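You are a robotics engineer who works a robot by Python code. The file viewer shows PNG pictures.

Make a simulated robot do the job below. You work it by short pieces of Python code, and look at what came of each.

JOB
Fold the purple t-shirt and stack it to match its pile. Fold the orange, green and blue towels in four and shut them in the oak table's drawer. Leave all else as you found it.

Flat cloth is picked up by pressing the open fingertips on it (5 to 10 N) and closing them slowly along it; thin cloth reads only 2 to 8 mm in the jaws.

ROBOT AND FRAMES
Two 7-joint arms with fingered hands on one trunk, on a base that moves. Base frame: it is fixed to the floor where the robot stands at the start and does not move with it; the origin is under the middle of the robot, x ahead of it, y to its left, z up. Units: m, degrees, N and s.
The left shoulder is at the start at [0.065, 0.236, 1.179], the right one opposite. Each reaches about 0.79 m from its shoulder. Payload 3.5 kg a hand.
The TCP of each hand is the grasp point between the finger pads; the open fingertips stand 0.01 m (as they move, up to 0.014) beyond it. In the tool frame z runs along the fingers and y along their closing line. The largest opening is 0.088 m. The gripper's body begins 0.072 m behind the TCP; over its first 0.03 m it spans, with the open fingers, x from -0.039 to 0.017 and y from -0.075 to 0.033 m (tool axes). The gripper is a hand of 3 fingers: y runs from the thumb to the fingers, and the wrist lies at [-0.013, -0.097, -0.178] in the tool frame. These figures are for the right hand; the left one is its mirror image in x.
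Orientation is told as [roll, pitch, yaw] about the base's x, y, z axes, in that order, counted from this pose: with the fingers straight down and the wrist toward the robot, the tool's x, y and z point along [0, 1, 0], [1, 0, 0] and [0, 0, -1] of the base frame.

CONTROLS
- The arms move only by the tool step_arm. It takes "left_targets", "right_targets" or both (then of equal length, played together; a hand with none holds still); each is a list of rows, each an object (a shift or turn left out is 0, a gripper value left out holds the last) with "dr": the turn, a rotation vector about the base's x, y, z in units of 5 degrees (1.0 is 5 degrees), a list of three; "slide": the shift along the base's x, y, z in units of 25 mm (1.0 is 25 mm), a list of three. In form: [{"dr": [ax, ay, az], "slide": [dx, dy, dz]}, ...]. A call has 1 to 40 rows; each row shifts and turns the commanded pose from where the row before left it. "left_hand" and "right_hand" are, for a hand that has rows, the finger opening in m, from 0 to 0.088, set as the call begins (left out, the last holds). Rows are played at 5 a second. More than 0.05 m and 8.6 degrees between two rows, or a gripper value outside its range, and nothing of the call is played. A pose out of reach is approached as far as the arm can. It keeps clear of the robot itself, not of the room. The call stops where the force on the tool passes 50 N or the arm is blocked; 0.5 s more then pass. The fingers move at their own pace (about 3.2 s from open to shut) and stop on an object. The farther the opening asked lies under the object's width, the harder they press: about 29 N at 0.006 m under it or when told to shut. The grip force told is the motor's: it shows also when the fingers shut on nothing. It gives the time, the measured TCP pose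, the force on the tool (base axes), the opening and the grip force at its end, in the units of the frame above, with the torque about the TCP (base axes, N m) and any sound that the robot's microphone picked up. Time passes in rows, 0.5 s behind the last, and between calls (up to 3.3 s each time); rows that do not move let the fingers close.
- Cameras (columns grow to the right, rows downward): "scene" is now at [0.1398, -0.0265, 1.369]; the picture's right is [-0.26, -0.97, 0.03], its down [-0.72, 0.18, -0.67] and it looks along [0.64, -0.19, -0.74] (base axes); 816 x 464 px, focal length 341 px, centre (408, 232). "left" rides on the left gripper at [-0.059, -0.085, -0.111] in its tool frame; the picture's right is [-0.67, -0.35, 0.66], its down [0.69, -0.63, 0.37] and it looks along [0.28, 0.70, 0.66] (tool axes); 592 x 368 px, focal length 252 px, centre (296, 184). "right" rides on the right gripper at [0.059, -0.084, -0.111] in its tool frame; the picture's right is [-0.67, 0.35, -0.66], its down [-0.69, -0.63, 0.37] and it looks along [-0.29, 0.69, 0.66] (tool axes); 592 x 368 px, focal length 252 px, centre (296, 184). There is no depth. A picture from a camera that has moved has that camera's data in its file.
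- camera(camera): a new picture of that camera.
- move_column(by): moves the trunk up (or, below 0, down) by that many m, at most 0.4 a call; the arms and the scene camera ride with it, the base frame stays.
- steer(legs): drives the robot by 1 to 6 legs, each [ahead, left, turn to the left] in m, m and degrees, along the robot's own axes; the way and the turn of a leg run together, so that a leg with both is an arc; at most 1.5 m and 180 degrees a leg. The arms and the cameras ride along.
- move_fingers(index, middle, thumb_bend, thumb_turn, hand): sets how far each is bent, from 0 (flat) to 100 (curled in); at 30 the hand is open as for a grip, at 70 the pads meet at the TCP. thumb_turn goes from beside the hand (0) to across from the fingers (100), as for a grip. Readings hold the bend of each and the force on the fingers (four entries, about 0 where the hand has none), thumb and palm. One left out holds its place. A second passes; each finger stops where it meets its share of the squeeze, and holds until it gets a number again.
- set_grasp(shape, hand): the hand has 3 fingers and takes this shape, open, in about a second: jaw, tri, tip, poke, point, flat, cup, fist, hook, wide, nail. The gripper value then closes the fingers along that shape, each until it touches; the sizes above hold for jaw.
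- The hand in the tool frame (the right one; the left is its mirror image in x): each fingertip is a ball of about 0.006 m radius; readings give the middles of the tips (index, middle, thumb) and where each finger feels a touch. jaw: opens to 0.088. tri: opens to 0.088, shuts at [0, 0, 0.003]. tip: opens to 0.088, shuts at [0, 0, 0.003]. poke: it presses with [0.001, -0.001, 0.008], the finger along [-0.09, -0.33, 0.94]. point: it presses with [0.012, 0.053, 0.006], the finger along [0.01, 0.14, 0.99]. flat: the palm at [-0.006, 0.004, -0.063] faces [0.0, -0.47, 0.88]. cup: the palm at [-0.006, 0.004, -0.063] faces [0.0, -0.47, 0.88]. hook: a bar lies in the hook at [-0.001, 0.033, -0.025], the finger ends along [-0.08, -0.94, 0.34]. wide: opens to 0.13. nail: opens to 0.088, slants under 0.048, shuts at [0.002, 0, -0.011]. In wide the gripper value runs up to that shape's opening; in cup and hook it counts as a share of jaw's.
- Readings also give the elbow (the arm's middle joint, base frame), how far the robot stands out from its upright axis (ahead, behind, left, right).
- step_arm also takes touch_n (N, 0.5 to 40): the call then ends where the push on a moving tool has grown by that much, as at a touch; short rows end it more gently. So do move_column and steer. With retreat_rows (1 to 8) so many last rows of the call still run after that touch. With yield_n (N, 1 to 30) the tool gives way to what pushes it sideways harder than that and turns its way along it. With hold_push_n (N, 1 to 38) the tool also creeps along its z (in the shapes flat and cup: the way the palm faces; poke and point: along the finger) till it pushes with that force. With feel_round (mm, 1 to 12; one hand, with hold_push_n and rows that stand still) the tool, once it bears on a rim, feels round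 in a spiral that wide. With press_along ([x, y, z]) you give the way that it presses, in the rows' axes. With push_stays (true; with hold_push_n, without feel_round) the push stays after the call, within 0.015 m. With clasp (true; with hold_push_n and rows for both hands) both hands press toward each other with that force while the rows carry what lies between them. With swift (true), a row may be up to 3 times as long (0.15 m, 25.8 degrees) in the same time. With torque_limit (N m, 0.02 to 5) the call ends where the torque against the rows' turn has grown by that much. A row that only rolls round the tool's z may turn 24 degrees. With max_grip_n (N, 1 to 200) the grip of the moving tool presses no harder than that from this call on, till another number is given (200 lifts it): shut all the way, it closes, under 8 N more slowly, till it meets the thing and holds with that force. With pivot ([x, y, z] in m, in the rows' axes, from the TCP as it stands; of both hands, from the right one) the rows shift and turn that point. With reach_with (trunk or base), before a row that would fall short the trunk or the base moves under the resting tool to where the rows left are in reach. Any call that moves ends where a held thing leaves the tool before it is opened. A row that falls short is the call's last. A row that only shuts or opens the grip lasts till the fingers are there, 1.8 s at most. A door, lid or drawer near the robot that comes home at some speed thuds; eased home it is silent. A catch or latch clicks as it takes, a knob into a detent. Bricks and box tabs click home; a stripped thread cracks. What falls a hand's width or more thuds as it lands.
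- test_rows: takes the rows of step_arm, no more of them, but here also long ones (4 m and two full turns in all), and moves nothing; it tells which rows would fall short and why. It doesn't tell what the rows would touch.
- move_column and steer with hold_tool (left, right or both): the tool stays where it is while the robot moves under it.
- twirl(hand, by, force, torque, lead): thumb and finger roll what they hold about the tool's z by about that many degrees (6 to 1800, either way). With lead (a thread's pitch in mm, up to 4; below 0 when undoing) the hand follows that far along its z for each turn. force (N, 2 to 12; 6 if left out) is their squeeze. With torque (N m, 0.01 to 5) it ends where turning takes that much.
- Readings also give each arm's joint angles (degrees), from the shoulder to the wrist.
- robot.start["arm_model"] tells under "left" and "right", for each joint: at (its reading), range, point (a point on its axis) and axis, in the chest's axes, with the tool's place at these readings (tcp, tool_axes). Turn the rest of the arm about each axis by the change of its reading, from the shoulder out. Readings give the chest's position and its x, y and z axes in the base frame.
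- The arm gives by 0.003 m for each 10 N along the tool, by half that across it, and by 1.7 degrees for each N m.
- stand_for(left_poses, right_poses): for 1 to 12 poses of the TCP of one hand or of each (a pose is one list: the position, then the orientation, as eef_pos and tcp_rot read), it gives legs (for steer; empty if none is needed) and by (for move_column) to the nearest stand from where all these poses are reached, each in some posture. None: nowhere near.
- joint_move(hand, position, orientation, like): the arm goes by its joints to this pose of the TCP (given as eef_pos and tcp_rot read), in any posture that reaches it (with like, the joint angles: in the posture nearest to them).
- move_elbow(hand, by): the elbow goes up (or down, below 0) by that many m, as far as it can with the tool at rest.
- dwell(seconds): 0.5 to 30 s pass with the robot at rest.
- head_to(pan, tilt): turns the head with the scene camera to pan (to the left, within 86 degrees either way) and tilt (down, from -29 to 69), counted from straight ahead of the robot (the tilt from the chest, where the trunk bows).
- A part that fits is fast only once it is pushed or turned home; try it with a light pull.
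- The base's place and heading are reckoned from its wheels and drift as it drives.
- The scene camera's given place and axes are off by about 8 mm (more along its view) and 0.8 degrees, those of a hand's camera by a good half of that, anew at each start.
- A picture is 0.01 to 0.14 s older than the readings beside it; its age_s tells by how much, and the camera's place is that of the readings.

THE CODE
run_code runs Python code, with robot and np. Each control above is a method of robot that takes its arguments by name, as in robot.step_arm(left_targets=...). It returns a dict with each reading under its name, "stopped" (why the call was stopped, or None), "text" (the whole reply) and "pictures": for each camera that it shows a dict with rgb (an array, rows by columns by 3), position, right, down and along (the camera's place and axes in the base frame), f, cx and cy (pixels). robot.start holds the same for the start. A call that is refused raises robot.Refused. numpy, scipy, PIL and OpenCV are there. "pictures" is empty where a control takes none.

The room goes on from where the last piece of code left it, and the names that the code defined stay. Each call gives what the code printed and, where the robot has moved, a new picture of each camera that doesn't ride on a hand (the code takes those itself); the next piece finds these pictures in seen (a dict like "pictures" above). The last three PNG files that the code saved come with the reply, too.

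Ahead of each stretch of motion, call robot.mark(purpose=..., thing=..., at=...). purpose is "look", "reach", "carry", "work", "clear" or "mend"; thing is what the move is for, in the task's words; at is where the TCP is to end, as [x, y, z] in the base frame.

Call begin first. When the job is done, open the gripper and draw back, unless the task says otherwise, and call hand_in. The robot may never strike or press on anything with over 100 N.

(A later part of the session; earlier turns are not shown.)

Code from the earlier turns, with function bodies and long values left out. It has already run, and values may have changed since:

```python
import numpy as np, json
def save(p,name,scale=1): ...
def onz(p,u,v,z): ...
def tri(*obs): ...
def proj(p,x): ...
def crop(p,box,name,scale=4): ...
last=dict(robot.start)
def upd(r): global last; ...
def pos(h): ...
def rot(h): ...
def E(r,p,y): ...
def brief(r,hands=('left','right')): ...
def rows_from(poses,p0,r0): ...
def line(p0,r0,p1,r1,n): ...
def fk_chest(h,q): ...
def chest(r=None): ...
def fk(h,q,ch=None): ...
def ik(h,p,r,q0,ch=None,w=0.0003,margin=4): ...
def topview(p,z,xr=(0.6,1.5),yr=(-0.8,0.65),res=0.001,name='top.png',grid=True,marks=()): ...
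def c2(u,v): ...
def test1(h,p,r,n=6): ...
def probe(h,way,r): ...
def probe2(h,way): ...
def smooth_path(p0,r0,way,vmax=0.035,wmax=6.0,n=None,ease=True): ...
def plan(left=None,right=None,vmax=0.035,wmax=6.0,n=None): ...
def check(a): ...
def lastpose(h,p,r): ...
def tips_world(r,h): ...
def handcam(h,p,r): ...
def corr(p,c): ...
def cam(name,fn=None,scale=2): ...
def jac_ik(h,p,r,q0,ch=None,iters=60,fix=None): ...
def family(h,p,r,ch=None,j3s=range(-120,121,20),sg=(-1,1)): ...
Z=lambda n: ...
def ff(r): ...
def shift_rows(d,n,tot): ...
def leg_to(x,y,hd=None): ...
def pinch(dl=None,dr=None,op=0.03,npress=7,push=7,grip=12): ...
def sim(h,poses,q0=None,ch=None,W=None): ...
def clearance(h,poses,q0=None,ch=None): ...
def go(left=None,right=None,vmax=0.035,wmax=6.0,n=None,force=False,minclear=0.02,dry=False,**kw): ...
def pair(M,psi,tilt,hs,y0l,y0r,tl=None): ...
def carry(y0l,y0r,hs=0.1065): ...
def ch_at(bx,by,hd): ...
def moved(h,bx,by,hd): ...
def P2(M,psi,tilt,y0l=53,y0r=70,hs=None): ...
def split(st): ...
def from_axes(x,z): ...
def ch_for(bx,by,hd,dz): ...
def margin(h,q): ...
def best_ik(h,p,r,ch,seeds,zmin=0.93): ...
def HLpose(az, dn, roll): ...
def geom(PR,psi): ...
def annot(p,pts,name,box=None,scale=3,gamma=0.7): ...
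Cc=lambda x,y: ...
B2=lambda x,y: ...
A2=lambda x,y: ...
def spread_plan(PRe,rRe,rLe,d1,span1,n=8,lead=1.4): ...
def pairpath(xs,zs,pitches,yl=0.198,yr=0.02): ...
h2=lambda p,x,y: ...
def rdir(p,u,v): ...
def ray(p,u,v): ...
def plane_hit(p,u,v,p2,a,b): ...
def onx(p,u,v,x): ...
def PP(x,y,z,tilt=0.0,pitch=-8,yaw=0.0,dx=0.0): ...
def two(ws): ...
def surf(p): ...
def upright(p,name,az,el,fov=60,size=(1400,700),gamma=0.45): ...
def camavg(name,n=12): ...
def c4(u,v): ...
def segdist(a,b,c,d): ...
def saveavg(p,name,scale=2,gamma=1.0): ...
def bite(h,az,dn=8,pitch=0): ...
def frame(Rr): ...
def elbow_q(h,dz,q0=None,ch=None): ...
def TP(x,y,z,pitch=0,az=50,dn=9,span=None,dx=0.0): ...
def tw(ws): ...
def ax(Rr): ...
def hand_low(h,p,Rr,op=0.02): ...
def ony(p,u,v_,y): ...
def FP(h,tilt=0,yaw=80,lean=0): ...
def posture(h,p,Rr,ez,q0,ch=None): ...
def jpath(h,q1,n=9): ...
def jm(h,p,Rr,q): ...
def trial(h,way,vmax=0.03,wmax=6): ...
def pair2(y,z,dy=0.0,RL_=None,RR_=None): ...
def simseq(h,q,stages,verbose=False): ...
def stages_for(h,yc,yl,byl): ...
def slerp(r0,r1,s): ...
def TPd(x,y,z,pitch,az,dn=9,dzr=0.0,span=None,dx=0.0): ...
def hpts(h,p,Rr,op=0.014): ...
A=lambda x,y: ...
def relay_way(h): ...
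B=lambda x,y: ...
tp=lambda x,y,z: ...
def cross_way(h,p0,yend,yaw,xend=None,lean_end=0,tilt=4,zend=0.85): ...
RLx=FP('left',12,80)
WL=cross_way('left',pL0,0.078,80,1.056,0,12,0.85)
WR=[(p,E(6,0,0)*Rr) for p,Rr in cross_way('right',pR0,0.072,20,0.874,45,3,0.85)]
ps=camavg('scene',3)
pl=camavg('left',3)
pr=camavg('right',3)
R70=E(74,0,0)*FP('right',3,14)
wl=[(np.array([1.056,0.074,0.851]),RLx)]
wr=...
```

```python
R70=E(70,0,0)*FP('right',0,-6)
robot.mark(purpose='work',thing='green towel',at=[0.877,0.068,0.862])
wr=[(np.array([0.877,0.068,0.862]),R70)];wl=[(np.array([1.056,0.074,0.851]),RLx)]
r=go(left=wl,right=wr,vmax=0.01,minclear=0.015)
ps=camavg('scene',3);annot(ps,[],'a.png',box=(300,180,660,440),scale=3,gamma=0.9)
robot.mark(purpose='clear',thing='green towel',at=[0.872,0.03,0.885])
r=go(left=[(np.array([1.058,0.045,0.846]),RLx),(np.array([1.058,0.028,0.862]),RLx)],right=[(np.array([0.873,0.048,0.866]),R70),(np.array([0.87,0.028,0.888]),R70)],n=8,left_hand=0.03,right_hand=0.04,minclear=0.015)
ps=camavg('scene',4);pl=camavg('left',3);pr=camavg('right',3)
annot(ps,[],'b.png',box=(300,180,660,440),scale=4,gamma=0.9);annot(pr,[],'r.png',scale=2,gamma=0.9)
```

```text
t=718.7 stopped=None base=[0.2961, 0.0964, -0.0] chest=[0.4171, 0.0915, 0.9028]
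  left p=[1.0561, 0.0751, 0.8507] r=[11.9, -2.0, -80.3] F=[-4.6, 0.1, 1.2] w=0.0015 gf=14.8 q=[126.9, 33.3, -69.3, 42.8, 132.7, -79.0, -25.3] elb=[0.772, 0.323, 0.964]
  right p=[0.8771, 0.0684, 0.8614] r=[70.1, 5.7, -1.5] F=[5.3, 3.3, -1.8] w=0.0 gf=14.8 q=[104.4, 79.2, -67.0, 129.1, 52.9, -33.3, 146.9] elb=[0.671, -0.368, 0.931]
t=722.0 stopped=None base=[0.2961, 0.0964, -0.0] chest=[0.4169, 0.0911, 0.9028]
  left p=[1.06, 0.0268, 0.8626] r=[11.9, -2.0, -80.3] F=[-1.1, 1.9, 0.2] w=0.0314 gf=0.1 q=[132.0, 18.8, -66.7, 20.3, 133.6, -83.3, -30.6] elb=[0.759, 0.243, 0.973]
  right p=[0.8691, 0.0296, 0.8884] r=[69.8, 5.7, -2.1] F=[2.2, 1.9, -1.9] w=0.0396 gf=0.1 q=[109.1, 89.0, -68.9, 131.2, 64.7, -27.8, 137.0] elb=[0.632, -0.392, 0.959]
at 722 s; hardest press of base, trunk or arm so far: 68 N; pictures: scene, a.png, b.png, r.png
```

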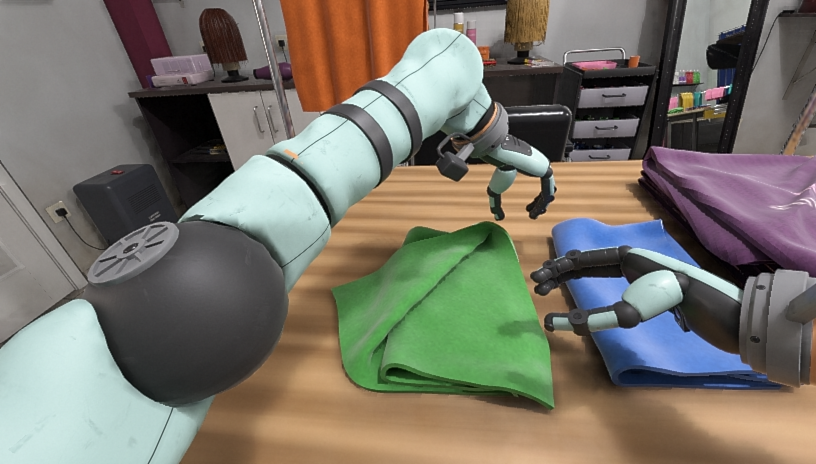

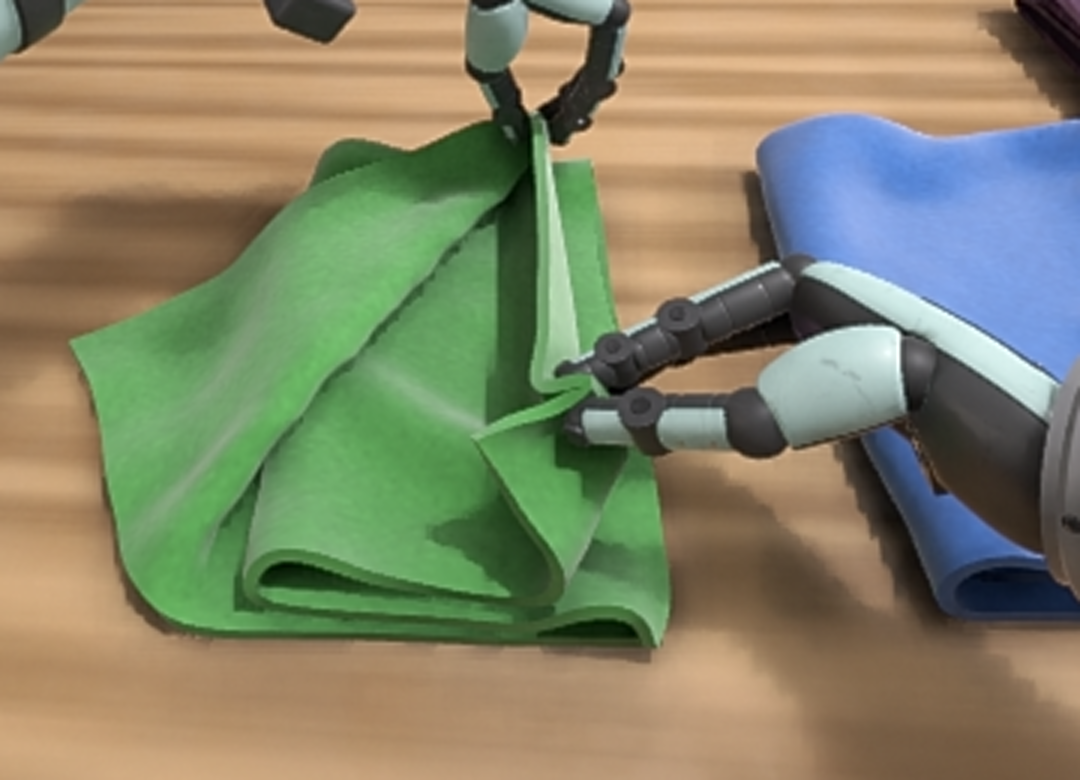

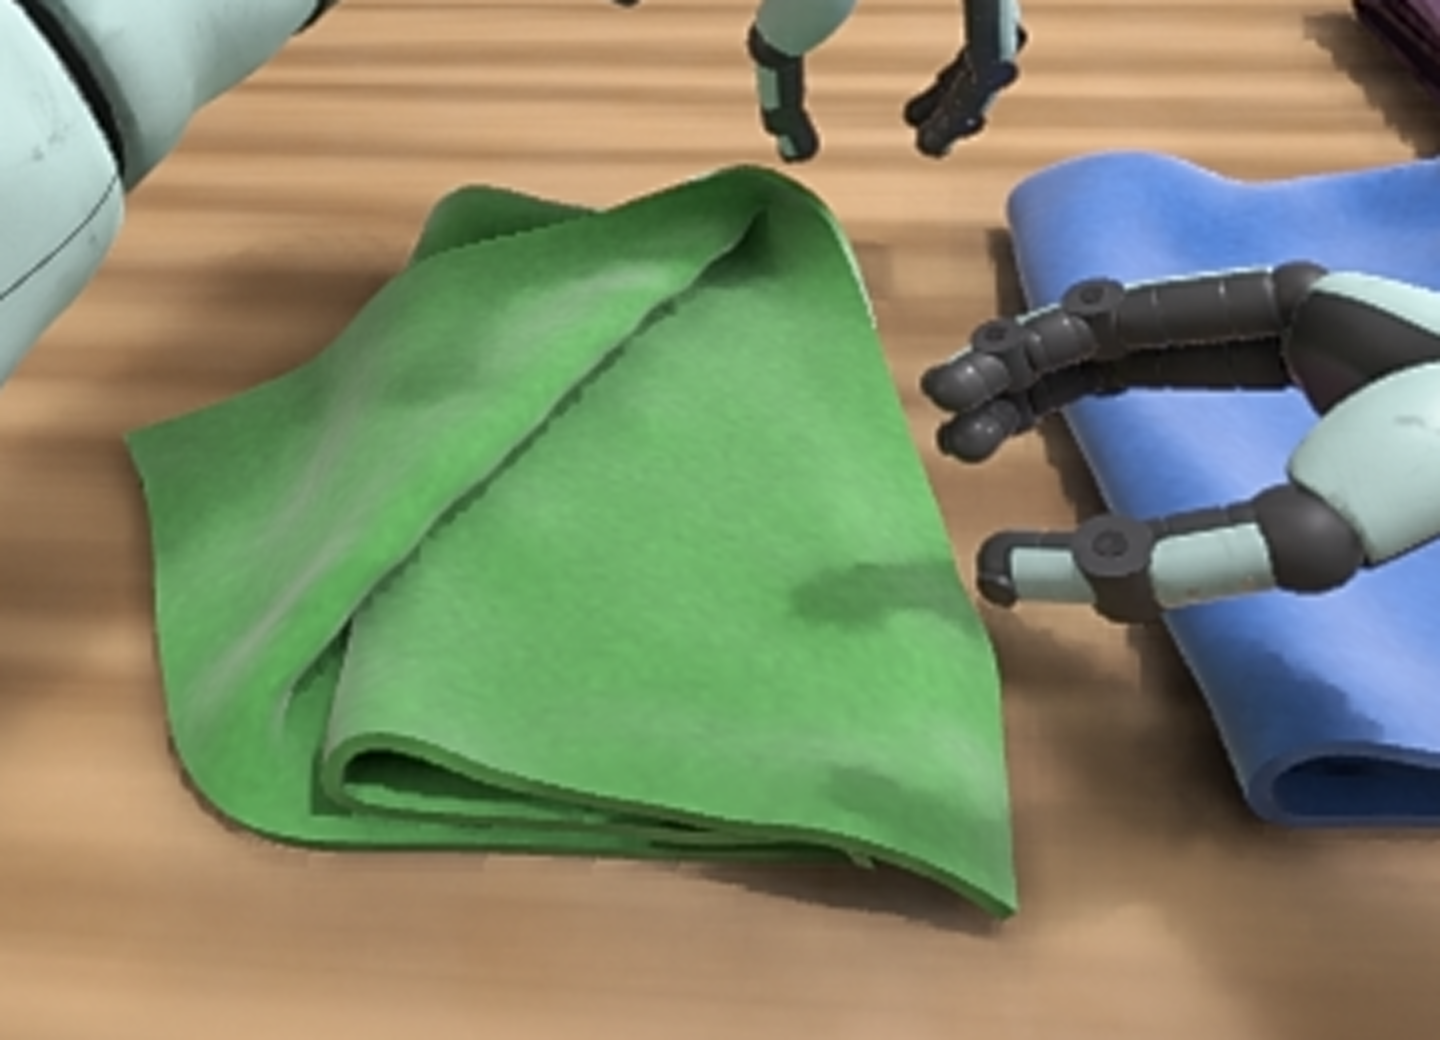

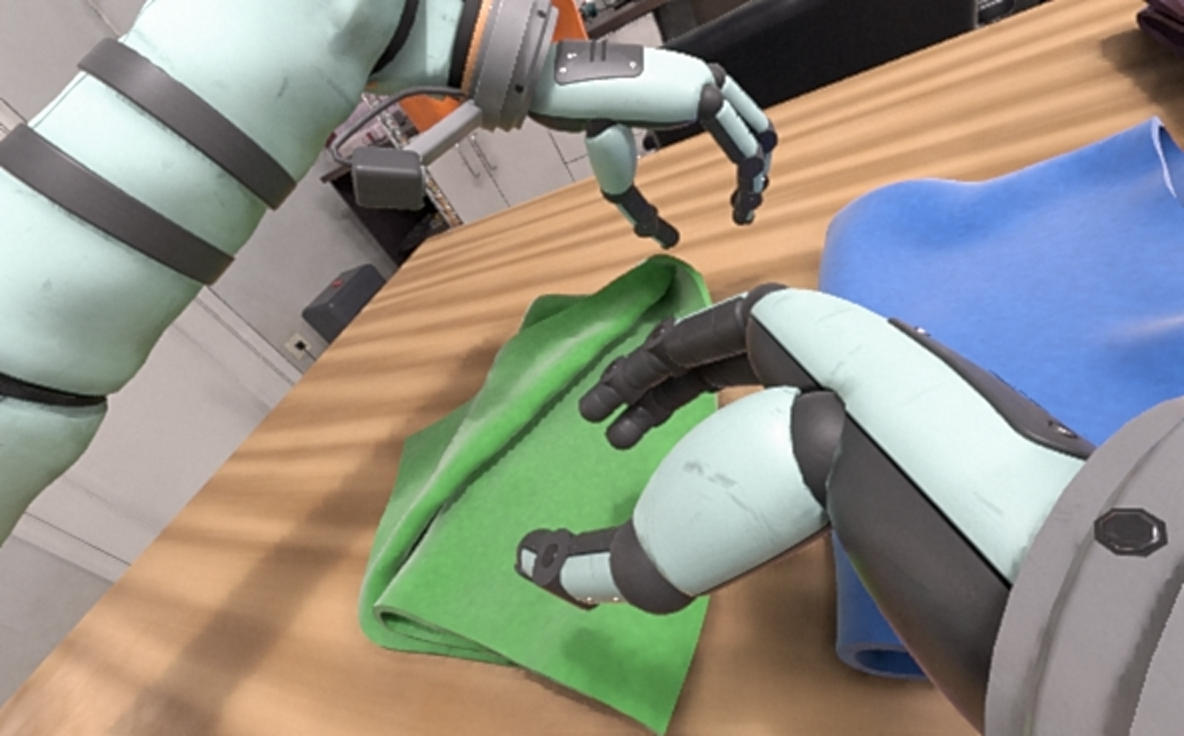

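```python
B=lambda x,y:(ps,300+x/4,180+y/4)
print('tip',tri(B(125,437),h2(pr,405,438)))
print('hem',[onz(*B(*b),0.806).round(3) for b in [(150,510),(155,620)]],'side',[onz(*B(*b),0.806).round(3) for b in [(230,400),(315,362)]])
print('inner corner',onz(*B(1017,912),0.805).round(3),'bottom',onz(*B(870,862),0.805).round(3),'spine',onz(*B(325,780),0.815).round(3),onz(*B(200,800),0.808).round(3))
topview(ps,0.808,xr=(0.75,1.2),yr=(-0.1,0.42),res=0.0005,name='top.png');saveavg(pl,'l.png')
```

```text
tip (array([0.9659, 0.2652, 0.8039]), [0.0009, 0.0009])
hem [array([0.931, 0.245, 0.806]), array([0.89 , 0.231, 0.806])] side [array([0.982, 0.234, 0.806]), array([1.003, 0.21 , 0.806])]
inner corner [0.826 0.023 0.805] bottom [0.835 0.051 0.805] spine [0.839 0.173 0.815] [0.836 0.203 0.808]
at 722 s; hardest press of base, trunk or arm so far: 68 N; pictures: top.png, l.png
```

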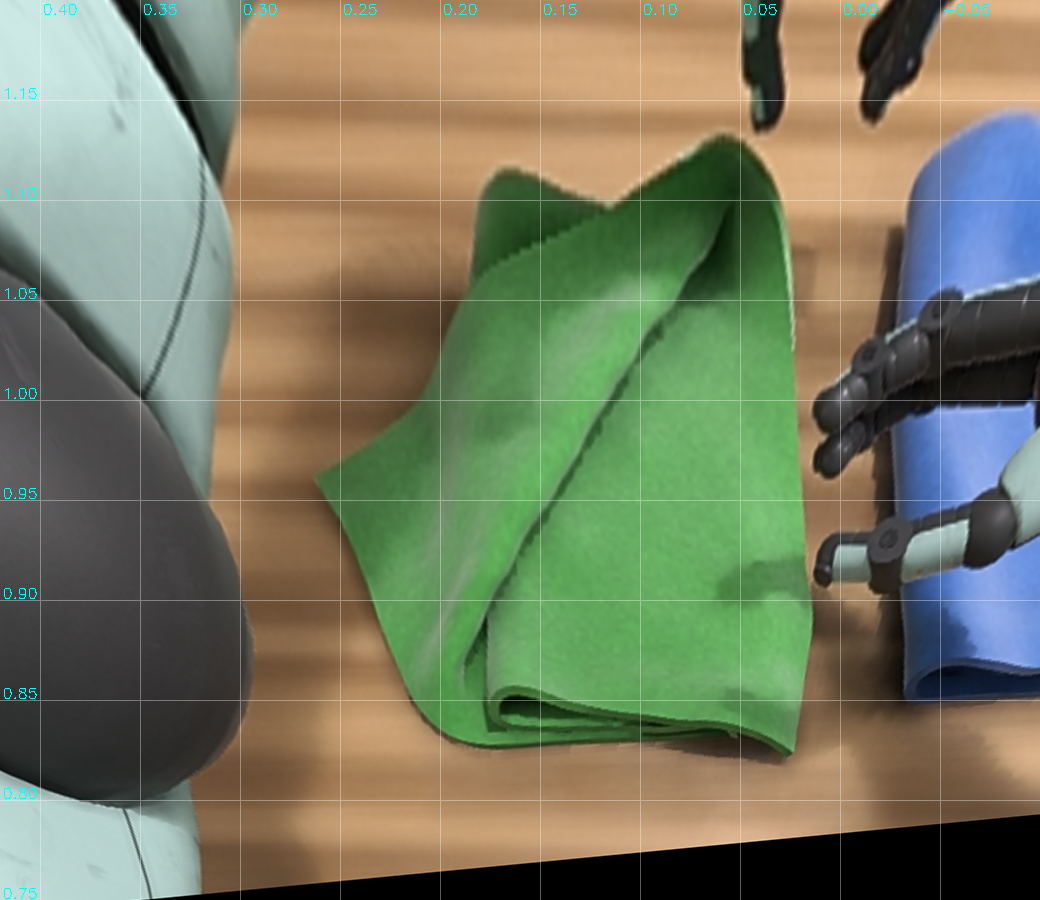

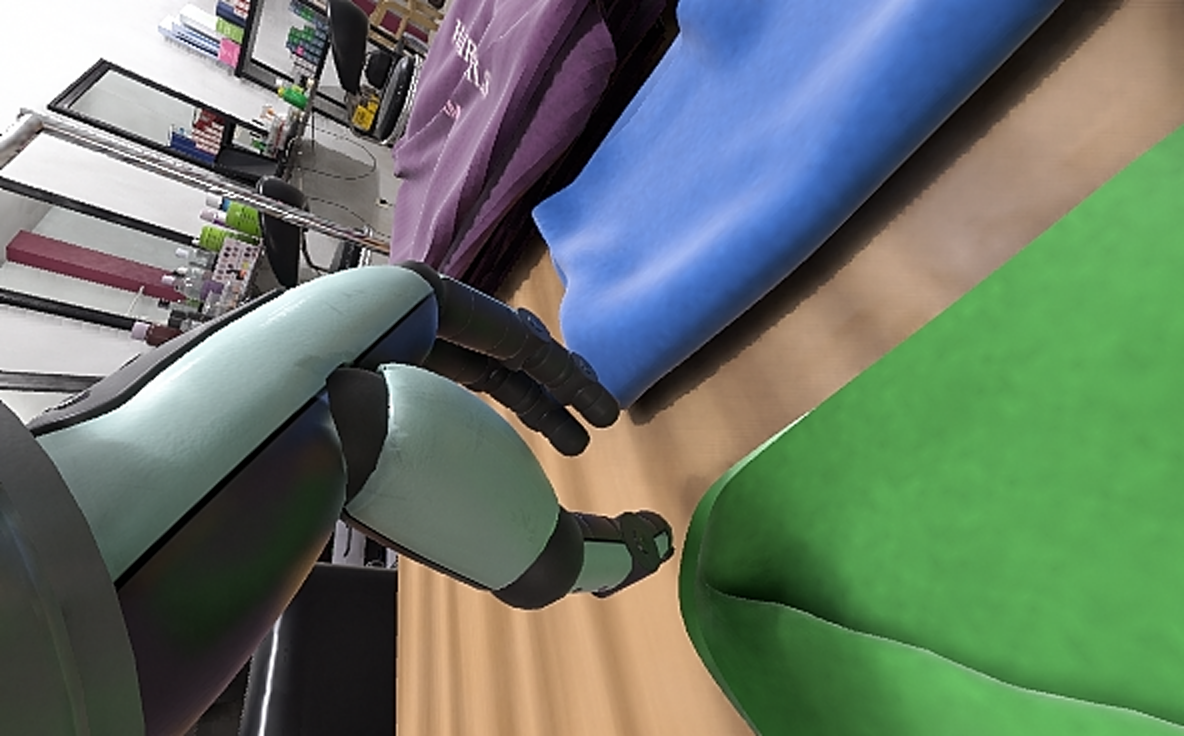

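```python
RD2=FP('left',3,17);hov=np.array([0.956,0.2335,0.842])
preR=(np.array([0.296+0.875,0.0964-0.175,0.965]),bite('right',50,9))
wl=[(np.array([1.02,0.11,0.895]),FP('left',8,58)),(np.array([0.968,0.215,0.875]),FP('left',4,25)),(hov,RD2)]
wr=[(np.array([0.93,-0.06,0.97]),slerp(rot('right'),preR[1],0.3))]
robot.mark(purpose='mend',thing='green towel',at=[0.956,0.2335,0.813])
r=go(left=wl,right=wr,wmax=7,left_hand=0.034,right_hand=0.085)
ps=camavg('scene',3);pl=camavg('left',3)
TL=tips_world(last,'left');TL[:,2]=0.806;print(TL.round(3))
annot(pl,list(TL),'l.png',scale=2,gamma=0.8)
```

```text
t=725.8 stopped=None base=[0.2961, 0.0964, -0.0] chest=[0.4153, 0.0918, 0.905]
  left p=[0.9532, 0.2365, 0.8423] r=[0.9, -2.7, -17.3] F=[-1.2, -0.4, 0.7] w=0.0348 gf=0.0 q=[139.4, 74.7, -95.9, 107.3, 100.5, -68.0, 70.1] elb=[0.679, 0.508, 1.031]
  right p=[0.9307, -0.0591, 0.9699] r=[72.7, 3.2, -13.6] F=[2.0, 2.2, -1.4] w=0.0799 gf=0.0 q=[116.1, 97.7, -69.2, 119.6, 87.4, -27.5, 119.0] elb=[0.5911, -0.407, 0.984]
[[0.974 0.225 0.806]
 [0.978 0.239 0.806]
 [0.93  0.244 0.806]]
at 726 s; hardest press of base, trunk or arm so far: 68 N; pictures: scene, l.png
```

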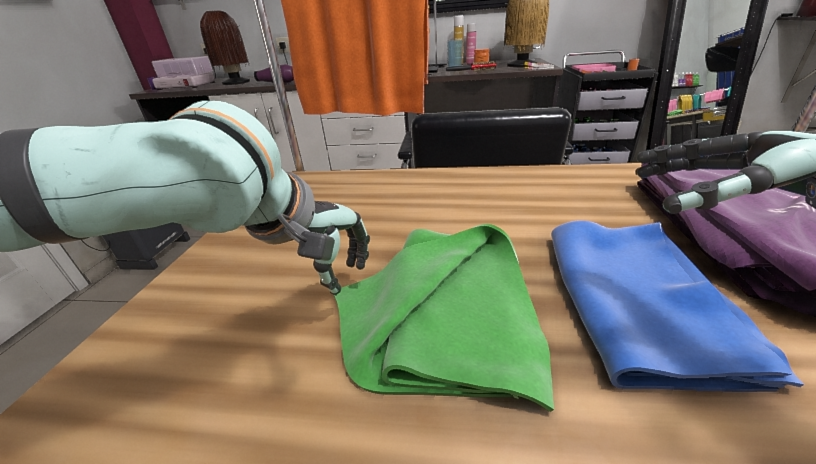

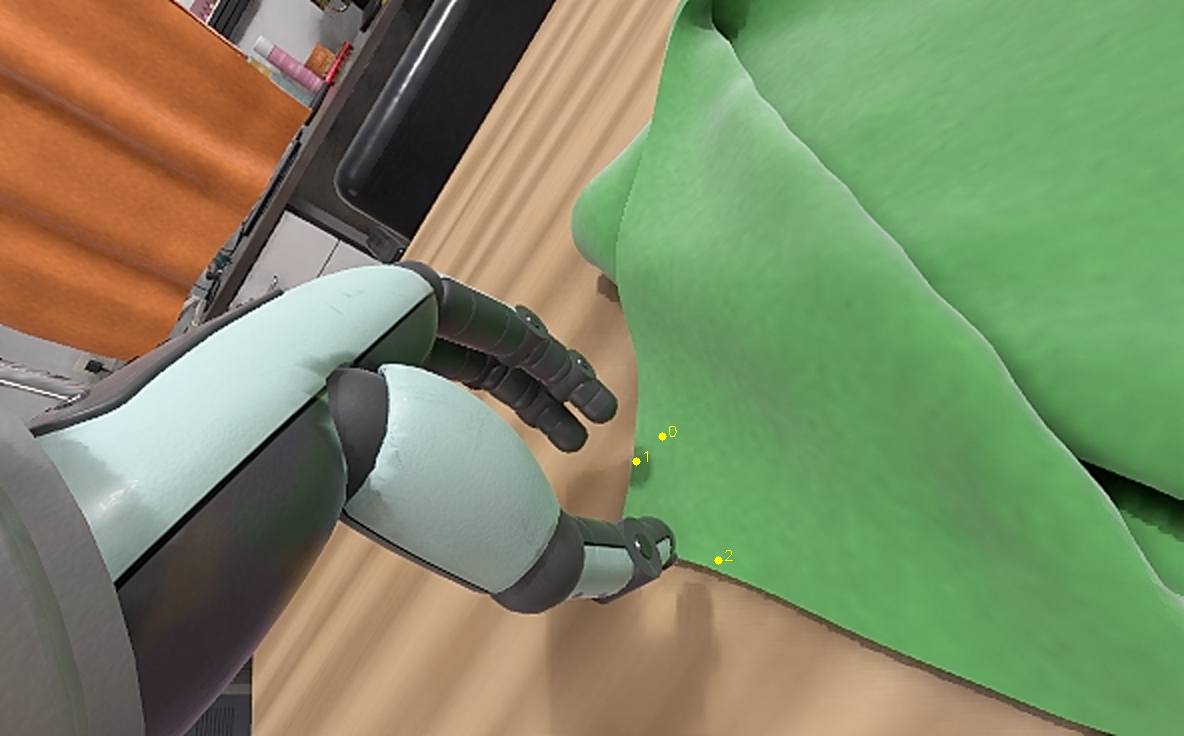

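```python
r=go(left=[(np.array([0.955,0.2325,0.816]),RD2)],vmax=0.012)
r=pinch(dl=np.zeros(3),op=0.035,npress=5,push=7,grip=14)
r=go(left=[(np.array([0.951,0.228,0.835]),RD2),(np.array([0.943,0.217,0.865]),FP('left',6,20))],vmax=0.014)
ps=camavg('scene',3);pl=camavg('left',3);annot(pl,[],'l.png',scale=2,gamma=0.8)
```

```text
t=726.9 stopped=None base=[0.2961, 0.0964, -0.0] chest=[0.4154, 0.0918, 0.905]
  left p=[0.9552, 0.2328, 0.8157] r=[1.1, -3.1, -16.8] F=[-2.2, 1.3, 2.6] w=0.0348 gf=0.0 q=[136.5, 73.7, -96.5, 108.7, 94.9, -65.8, 73.7] elb=[0.686, 0.507, 1.021]
t=728.4 stopped=None base=[0.2961, 0.0964, -0.0] chest=[0.4147, 0.0917, 0.9052]
  left p=[0.9549, 0.2323, 0.8134] r=[1.1, -3.0, -16.8] F=[-2.4, 1.1, 5.9] w=0.0326 gf=0.0 q=[136.2, 73.5, -96.6, 108.7, 94.4, -65.6, 73.8] elb=[0.687, 0.506, 1.02]
t=732.0 stopped=None base=[0.2961, 0.0964, -0.0] chest=[0.4145, 0.0919, 0.9052]
  left p=[0.9559, 0.2328, 0.8118] r=[1.2, -3.3, -16.8] F=[-1.1, 2.2, 6.7] w=0.0 gf=14.2 q=[135.8, 73.5, -96.5, 108.7, 93.8, -65.4, 74.0] elb=[0.687, 0.506, 1.019]
   tips left [[-0.0062, -0.0006, 0.0014], [0.0086, -0.0008, 0.0027], [0.001, 0.0, 0.0018]]
t=733.8 stopped=None base=[0.2961, 0.0964, -0.0] chest=[0.4154, 0.0918, 0.905]
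  left p=[0.9427, 0.2171, 0.8624] r=[2.0, -5.5, -19.8] F=[-2.1, 0.6, 2.2] w=0.0 gf=3.1 q=[140.8, 74.1, -93.4, 109.8, 99.4, -69.6, 72.1] elb=[0.679, 0.505, 1.037]
at 734 s; hardest press of base, trunk or arm so far: 68 N; pictures: scene, l.png
```

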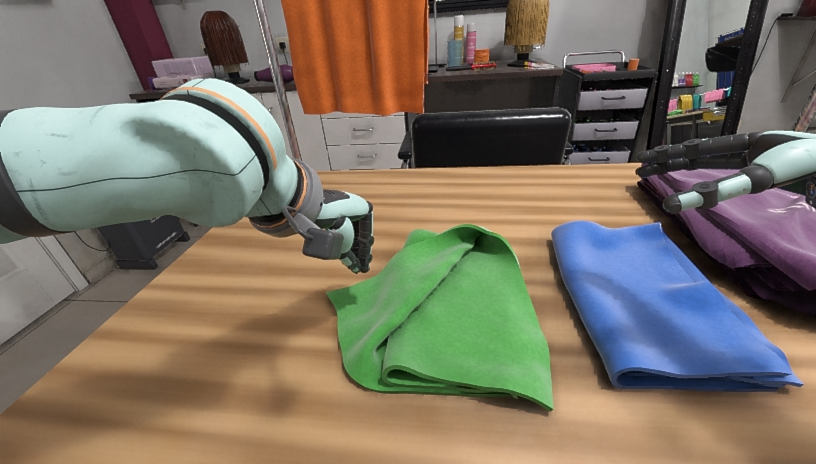

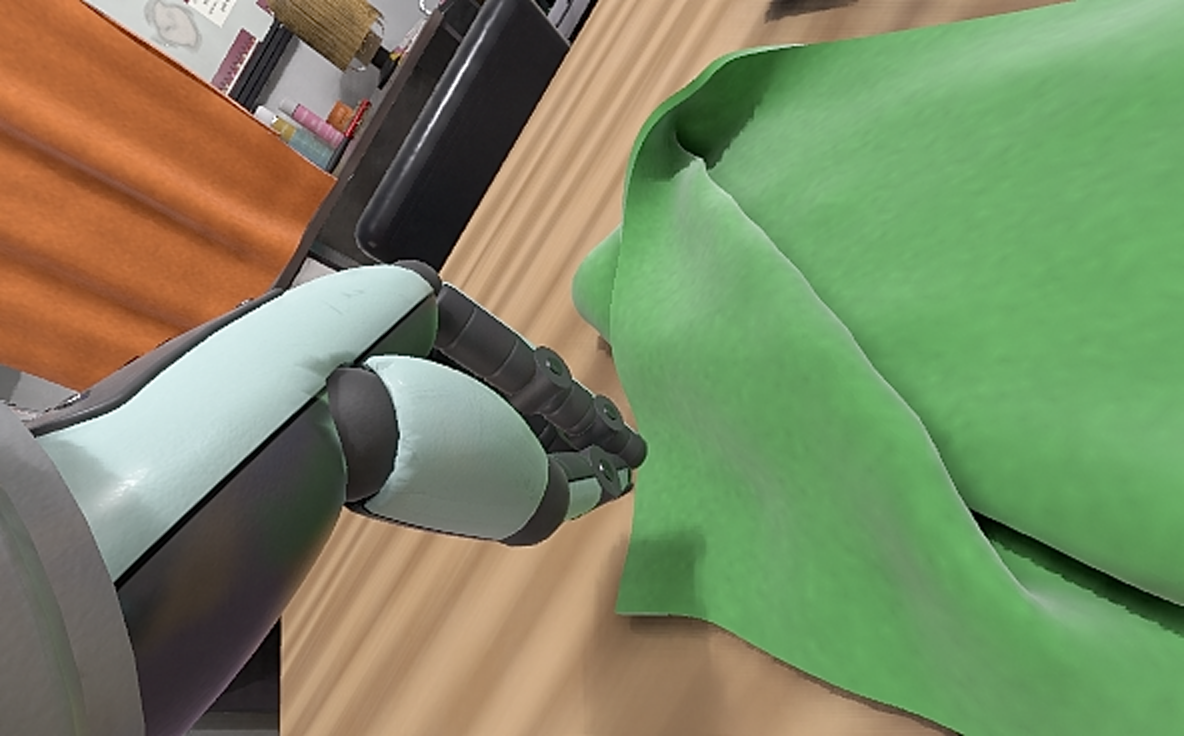

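```python
print('tip',tri(h2(pl,616,613),(ps,326.5,291.5)))
print('hem',[onz(*h2(pl,*b),0.806).round(3) for b in [(700,617),(790,662),(880,700)]],'side',[onz(*h2(pl,*b),0.806).round(3) for b in [(628,520),(637,440),(625,380)]])
annot(ps,[],'b.png',box=(300,180,660,440),scale=4,gamma=0.9)
print({k:v for k,v in last.items() if 'left' in k and ('force' in k or 'touch' in k or 'bend' in k)})
```

```text
tip (array([0.9488, 0.2655, 0.8178]), [0.0006, 0.0006])
hem [array([0.929, 0.248, 0.806]), array([0.899, 0.238, 0.806]), array([0.877, 0.228, 0.806])] side [array([0.977, 0.244, 0.806]), array([0.997, 0.215, 0.806]), array([1.026, 0.196, 0.806])]
{'left_ft_force': [-2.1, 0.6, 2.2], 'left_finger_force': 3.1, 'left_bend': [70.0, 71.0, 71.0, 100.0], 'left_finger forces': [0.0, 0.1, 0.0, 0.0, 0.1, 0.0], 'left_mean force': [-1.04, 1.69, 6.25], 'left_touch': [None, None, [-0.0035, -0.0304, 0.0098]]}
at 734 s; hardest press of base, trunk or arm so far: 68 N; pictures: b.png
```

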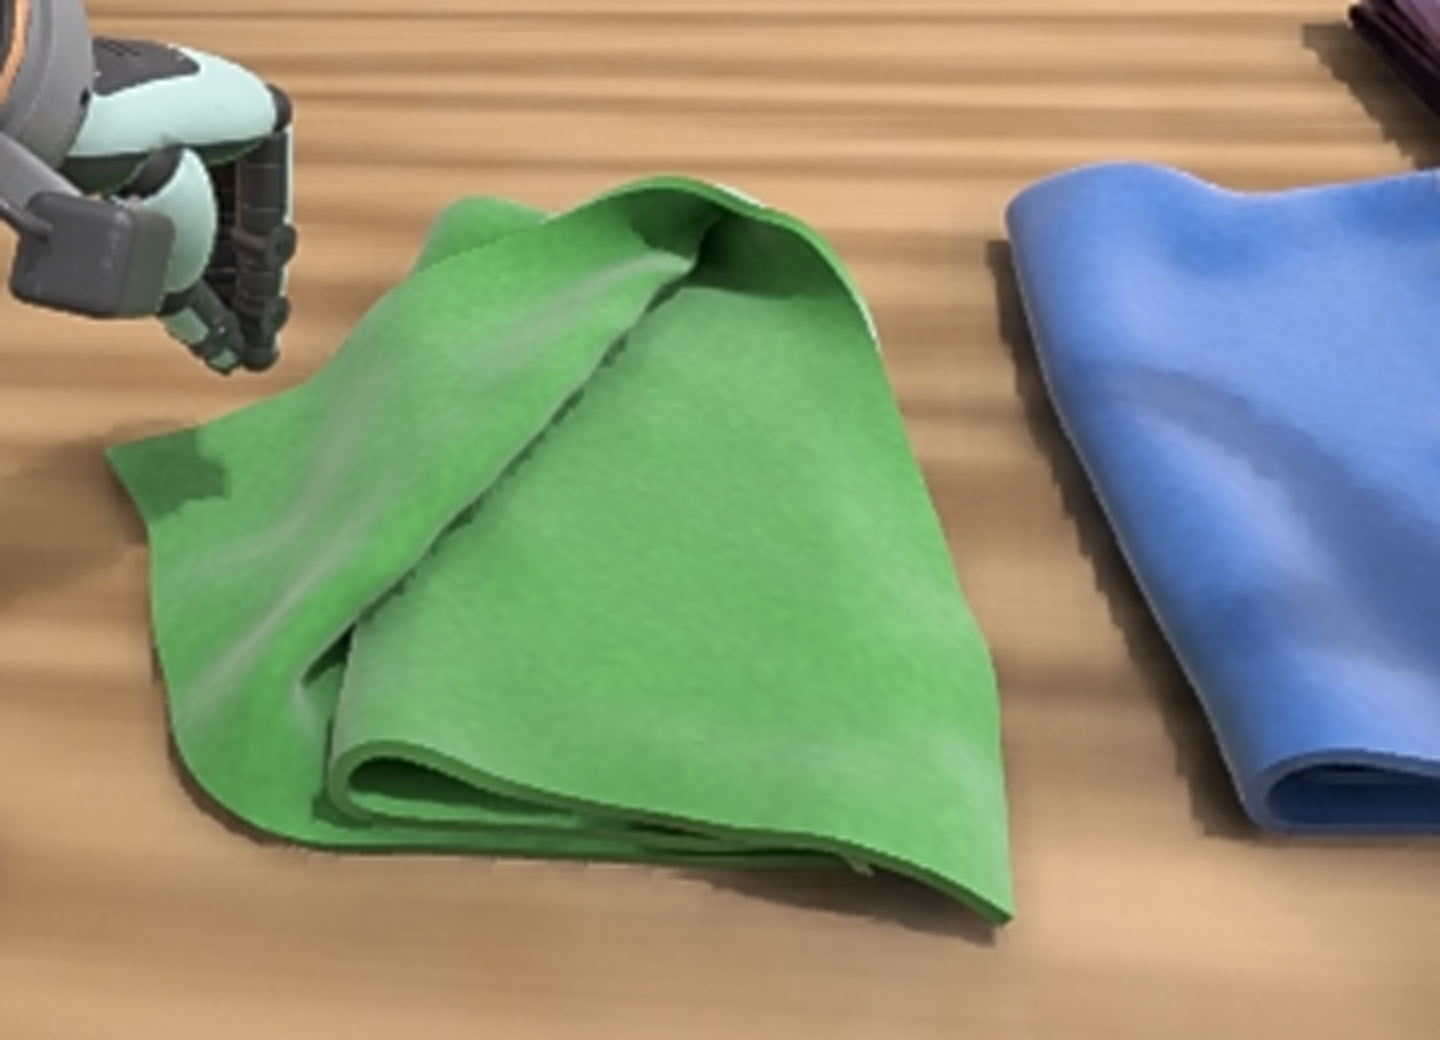

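```python
for yaw,tilt in ((95,8),(85,8),(75,8)):
    RD3=FP('left',tilt,yaw);d=ax(RD3)[:,1].copy();d[2]=0;d/=np.linalg.norm(d)
    p3=np.array([0.945,0.233,0.815])-0.0285*d
    way=[(p3+[0,0,0.045],slerp(rot('left'),RD3,0.7)),(p3+[0,0,0.02],RD3),(p3,RD3)]
    fl3=[(np.array([0.935,0.22,0.865]),RD3),(np.array([0.905,0.165,0.91]),RD3),(np.array([0.875,0.11,0.895]),RD3),(np.array([0.853,0.078,0.852]),RD3)]
    print(yaw,p3.round(3),trial('left',way+fl3)[:100])
    for x in simseq('left',np.array(last['left_joint angles']),[(None,pos('left'),rot('left'),way),(None,p3,RD3,fl3)]): print('   ',*x)
```

```text
95 [0.947 0.261 0.815] every row is in reach
    0.099 11 0.0002 [118.  72. -76.  84. 151. -82. -39.] [0.706 0.515 0.963]
    0.104 11 0.0003 [132.  57. -80. 100. 136. -66.  -9.] [0.739 0.438 1.009]
85 [0.943 0.261 0.815] every row is in reach
    0.104 17 0.0002 [119.  76. -77.  91. 145. -73. -30.] [0.692 0.529 0.968]
    0.109 18 0.0003 [135.  59. -83. 105. 128. -60.   3.] [0.732 0.444 1.019]
75 [0.938 0.261 0.815] every row is in reach
    0.111 25 0.0003 [120.  79. -80.  97. 137. -64. -20.] [0.679 0.54  0.975]
    0.116 25 0.0002 [138.  60. -86. 109. 118. -56.  18.] [0.725 0.447 1.03 ]
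at 734 s; hardest press of base, trunk or arm so far: 68 N; pictures: scene
```

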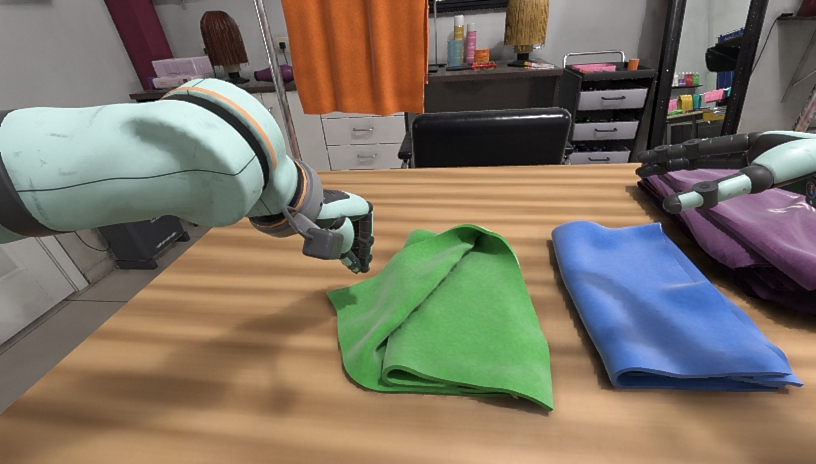

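```python
RD3=FP('left',6,95,5);p3=np.array([0.948,0.261,0.816])
r=go(left=[(p3+[0,-0.005,0.04],slerp(rot('left'),RD3,0.75)),(p3+[0,0,0.015],RD3),(p3,RD3)],wmax=7,vmax=0.014,left_hand=0.045)
r=upd(robot.step_arm(left_targets=Z(5),hold_push_n=6));brief(r,['left']);print(tips_world(r,'left').round(4),r.get('left_touch'))
ps=camavg('scene',3);pl=camavg('left',3);annot(pl,[],'l.png',box=(200,100,460,368),scale=4,gamma=0.8);annot(ps,[],'b.png',box=(250,220,450,360),scale=6,gamma=0.9)
```

```text
t=737.4 stopped=None base=[0.2961, 0.0964, -0.0] chest=[0.4158, 0.0919, 0.9045]
  left p=[0.9473, 0.2615, 0.8161] r=[5.5, -4.3, -95.7] F=[-2.7, -0.6, -0.1] w=0.0448 gf=0.1 q=[114.6, 71.7, -71.4, 81.0, 156.6, -85.2, -39.9] elb=[0.703, 0.516, 0.953]
t=738.7 stopped=None base=[0.2961, 0.0964, -0.0] chest=[0.4151, 0.0919, 0.9047]
  left p=[0.9473, 0.2607, 0.8118] r=[5.5, -4.2, -95.6] F=[-0.2, 2.9, 7.7] w=0.0451 gf=0.1 q=[114.0, 71.5, -71.3, 81.1, 156.1, -84.6, -40.3] elb=[0.703, 0.516, 0.951]
[[0.9405 0.2327 0.8091]
 [0.9539 0.2309 0.8107]
 [0.95   0.2911 0.8074]] [None, None, [-0.0031, -0.0326, 0.0106]]
at 739 s; hardest press of base, trunk or arm so far: 68 N; pictures: scene, l.png, b.png
```

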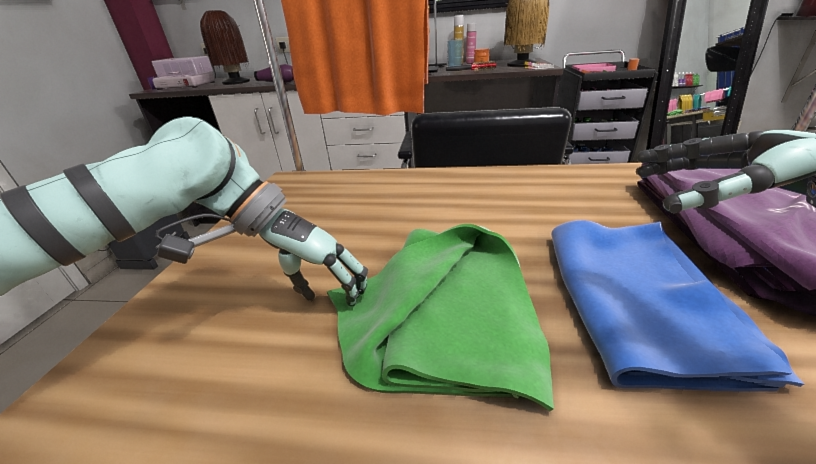

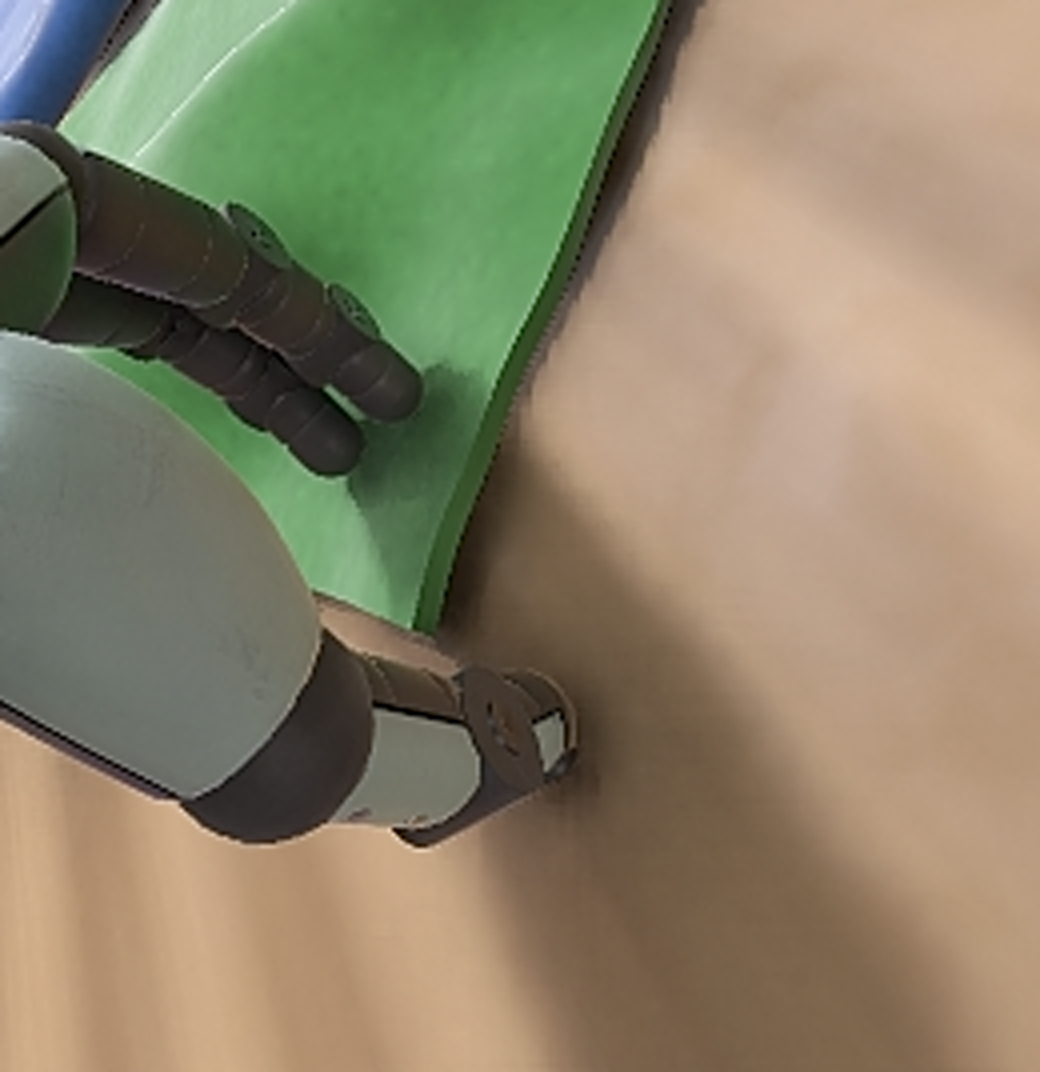

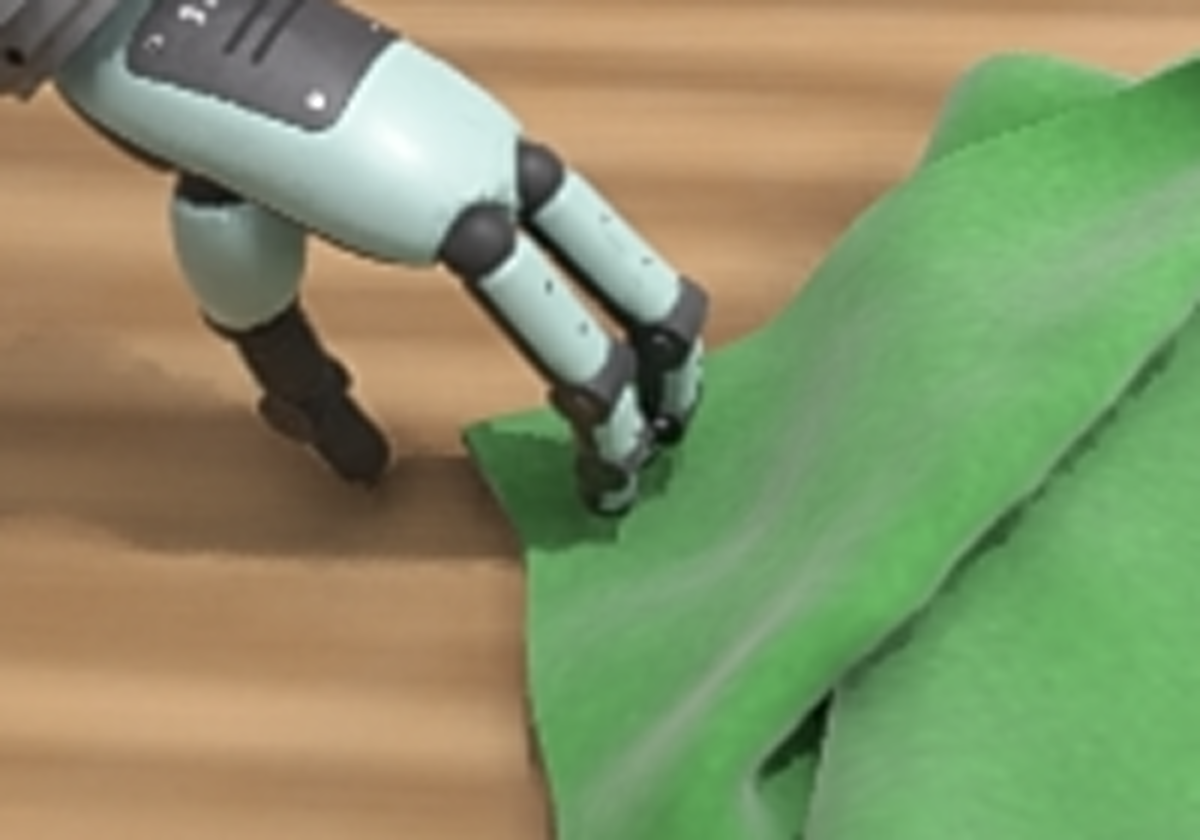

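```python
r=upd(robot.step_arm(left_targets=shift_rows(np.array([-0.002,-0.020,0]),8,12),left_hand=0,hold_push_n=5,max_grip_n=14));brief(r,['left']);print(r['left_fingertips'])
pl=camavg('left',3);annot(pl,[],'a.png',box=(200,100,460,368),scale=3,gamma=0.8)
r=go(left=[(np.array([0.943,0.237,0.835]),RD3),(np.array([0.935,0.222,0.865]),RD3)],vmax=0.014);print(r['left_fingertips'])
ps=camavg('scene',3);pl=camavg('left',3);annot(pl,[],'l.png',scale=2,gamma=0.8)
```

```text
t=741.4 stopped=None base=[0.2961, 0.0964, -0.0] chest=[0.4154, 0.0918, 0.9046]
  left p=[0.9465, 0.2406, 0.812] r=[5.6, -4.3, -95.7] F=[0.5, 0.3, 4.9] w=0.0 gf=13.8 q=[114.4, 69.6, -71.1, 82.0, 154.2, -82.8, -38.5] elb=[0.71, 0.508, 0.95]
[[-0.0066, 0.0002, 0.0031], [0.0066, 0.0026, 0.0043], [-0.0002, -0.0122, 0.0028]]
t=743.1 stopped=None base=[0.2961, 0.0964, -0.0] chest=[0.4157, 0.0919, 0.9045]
  left p=[0.935, 0.2224, 0.8632] r=[6.0, -4.7, -95.7] F=[-0.5, -1.1, -0.1] w=0.0 gf=14.0 q=[120.0, 69.3, -69.7, 82.9, 155.8, -86.1, -31.4] elb=[0.71, 0.501, 0.972]
[[-0.0066, 0.0002, 0.0031], [0.007, 0.0024, 0.0038], [-0.0002, -0.0122, 0.0028]]
at 743 s; hardest press of base, trunk or arm so far: 68 N; pictures: scene, a.png, l.png
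```

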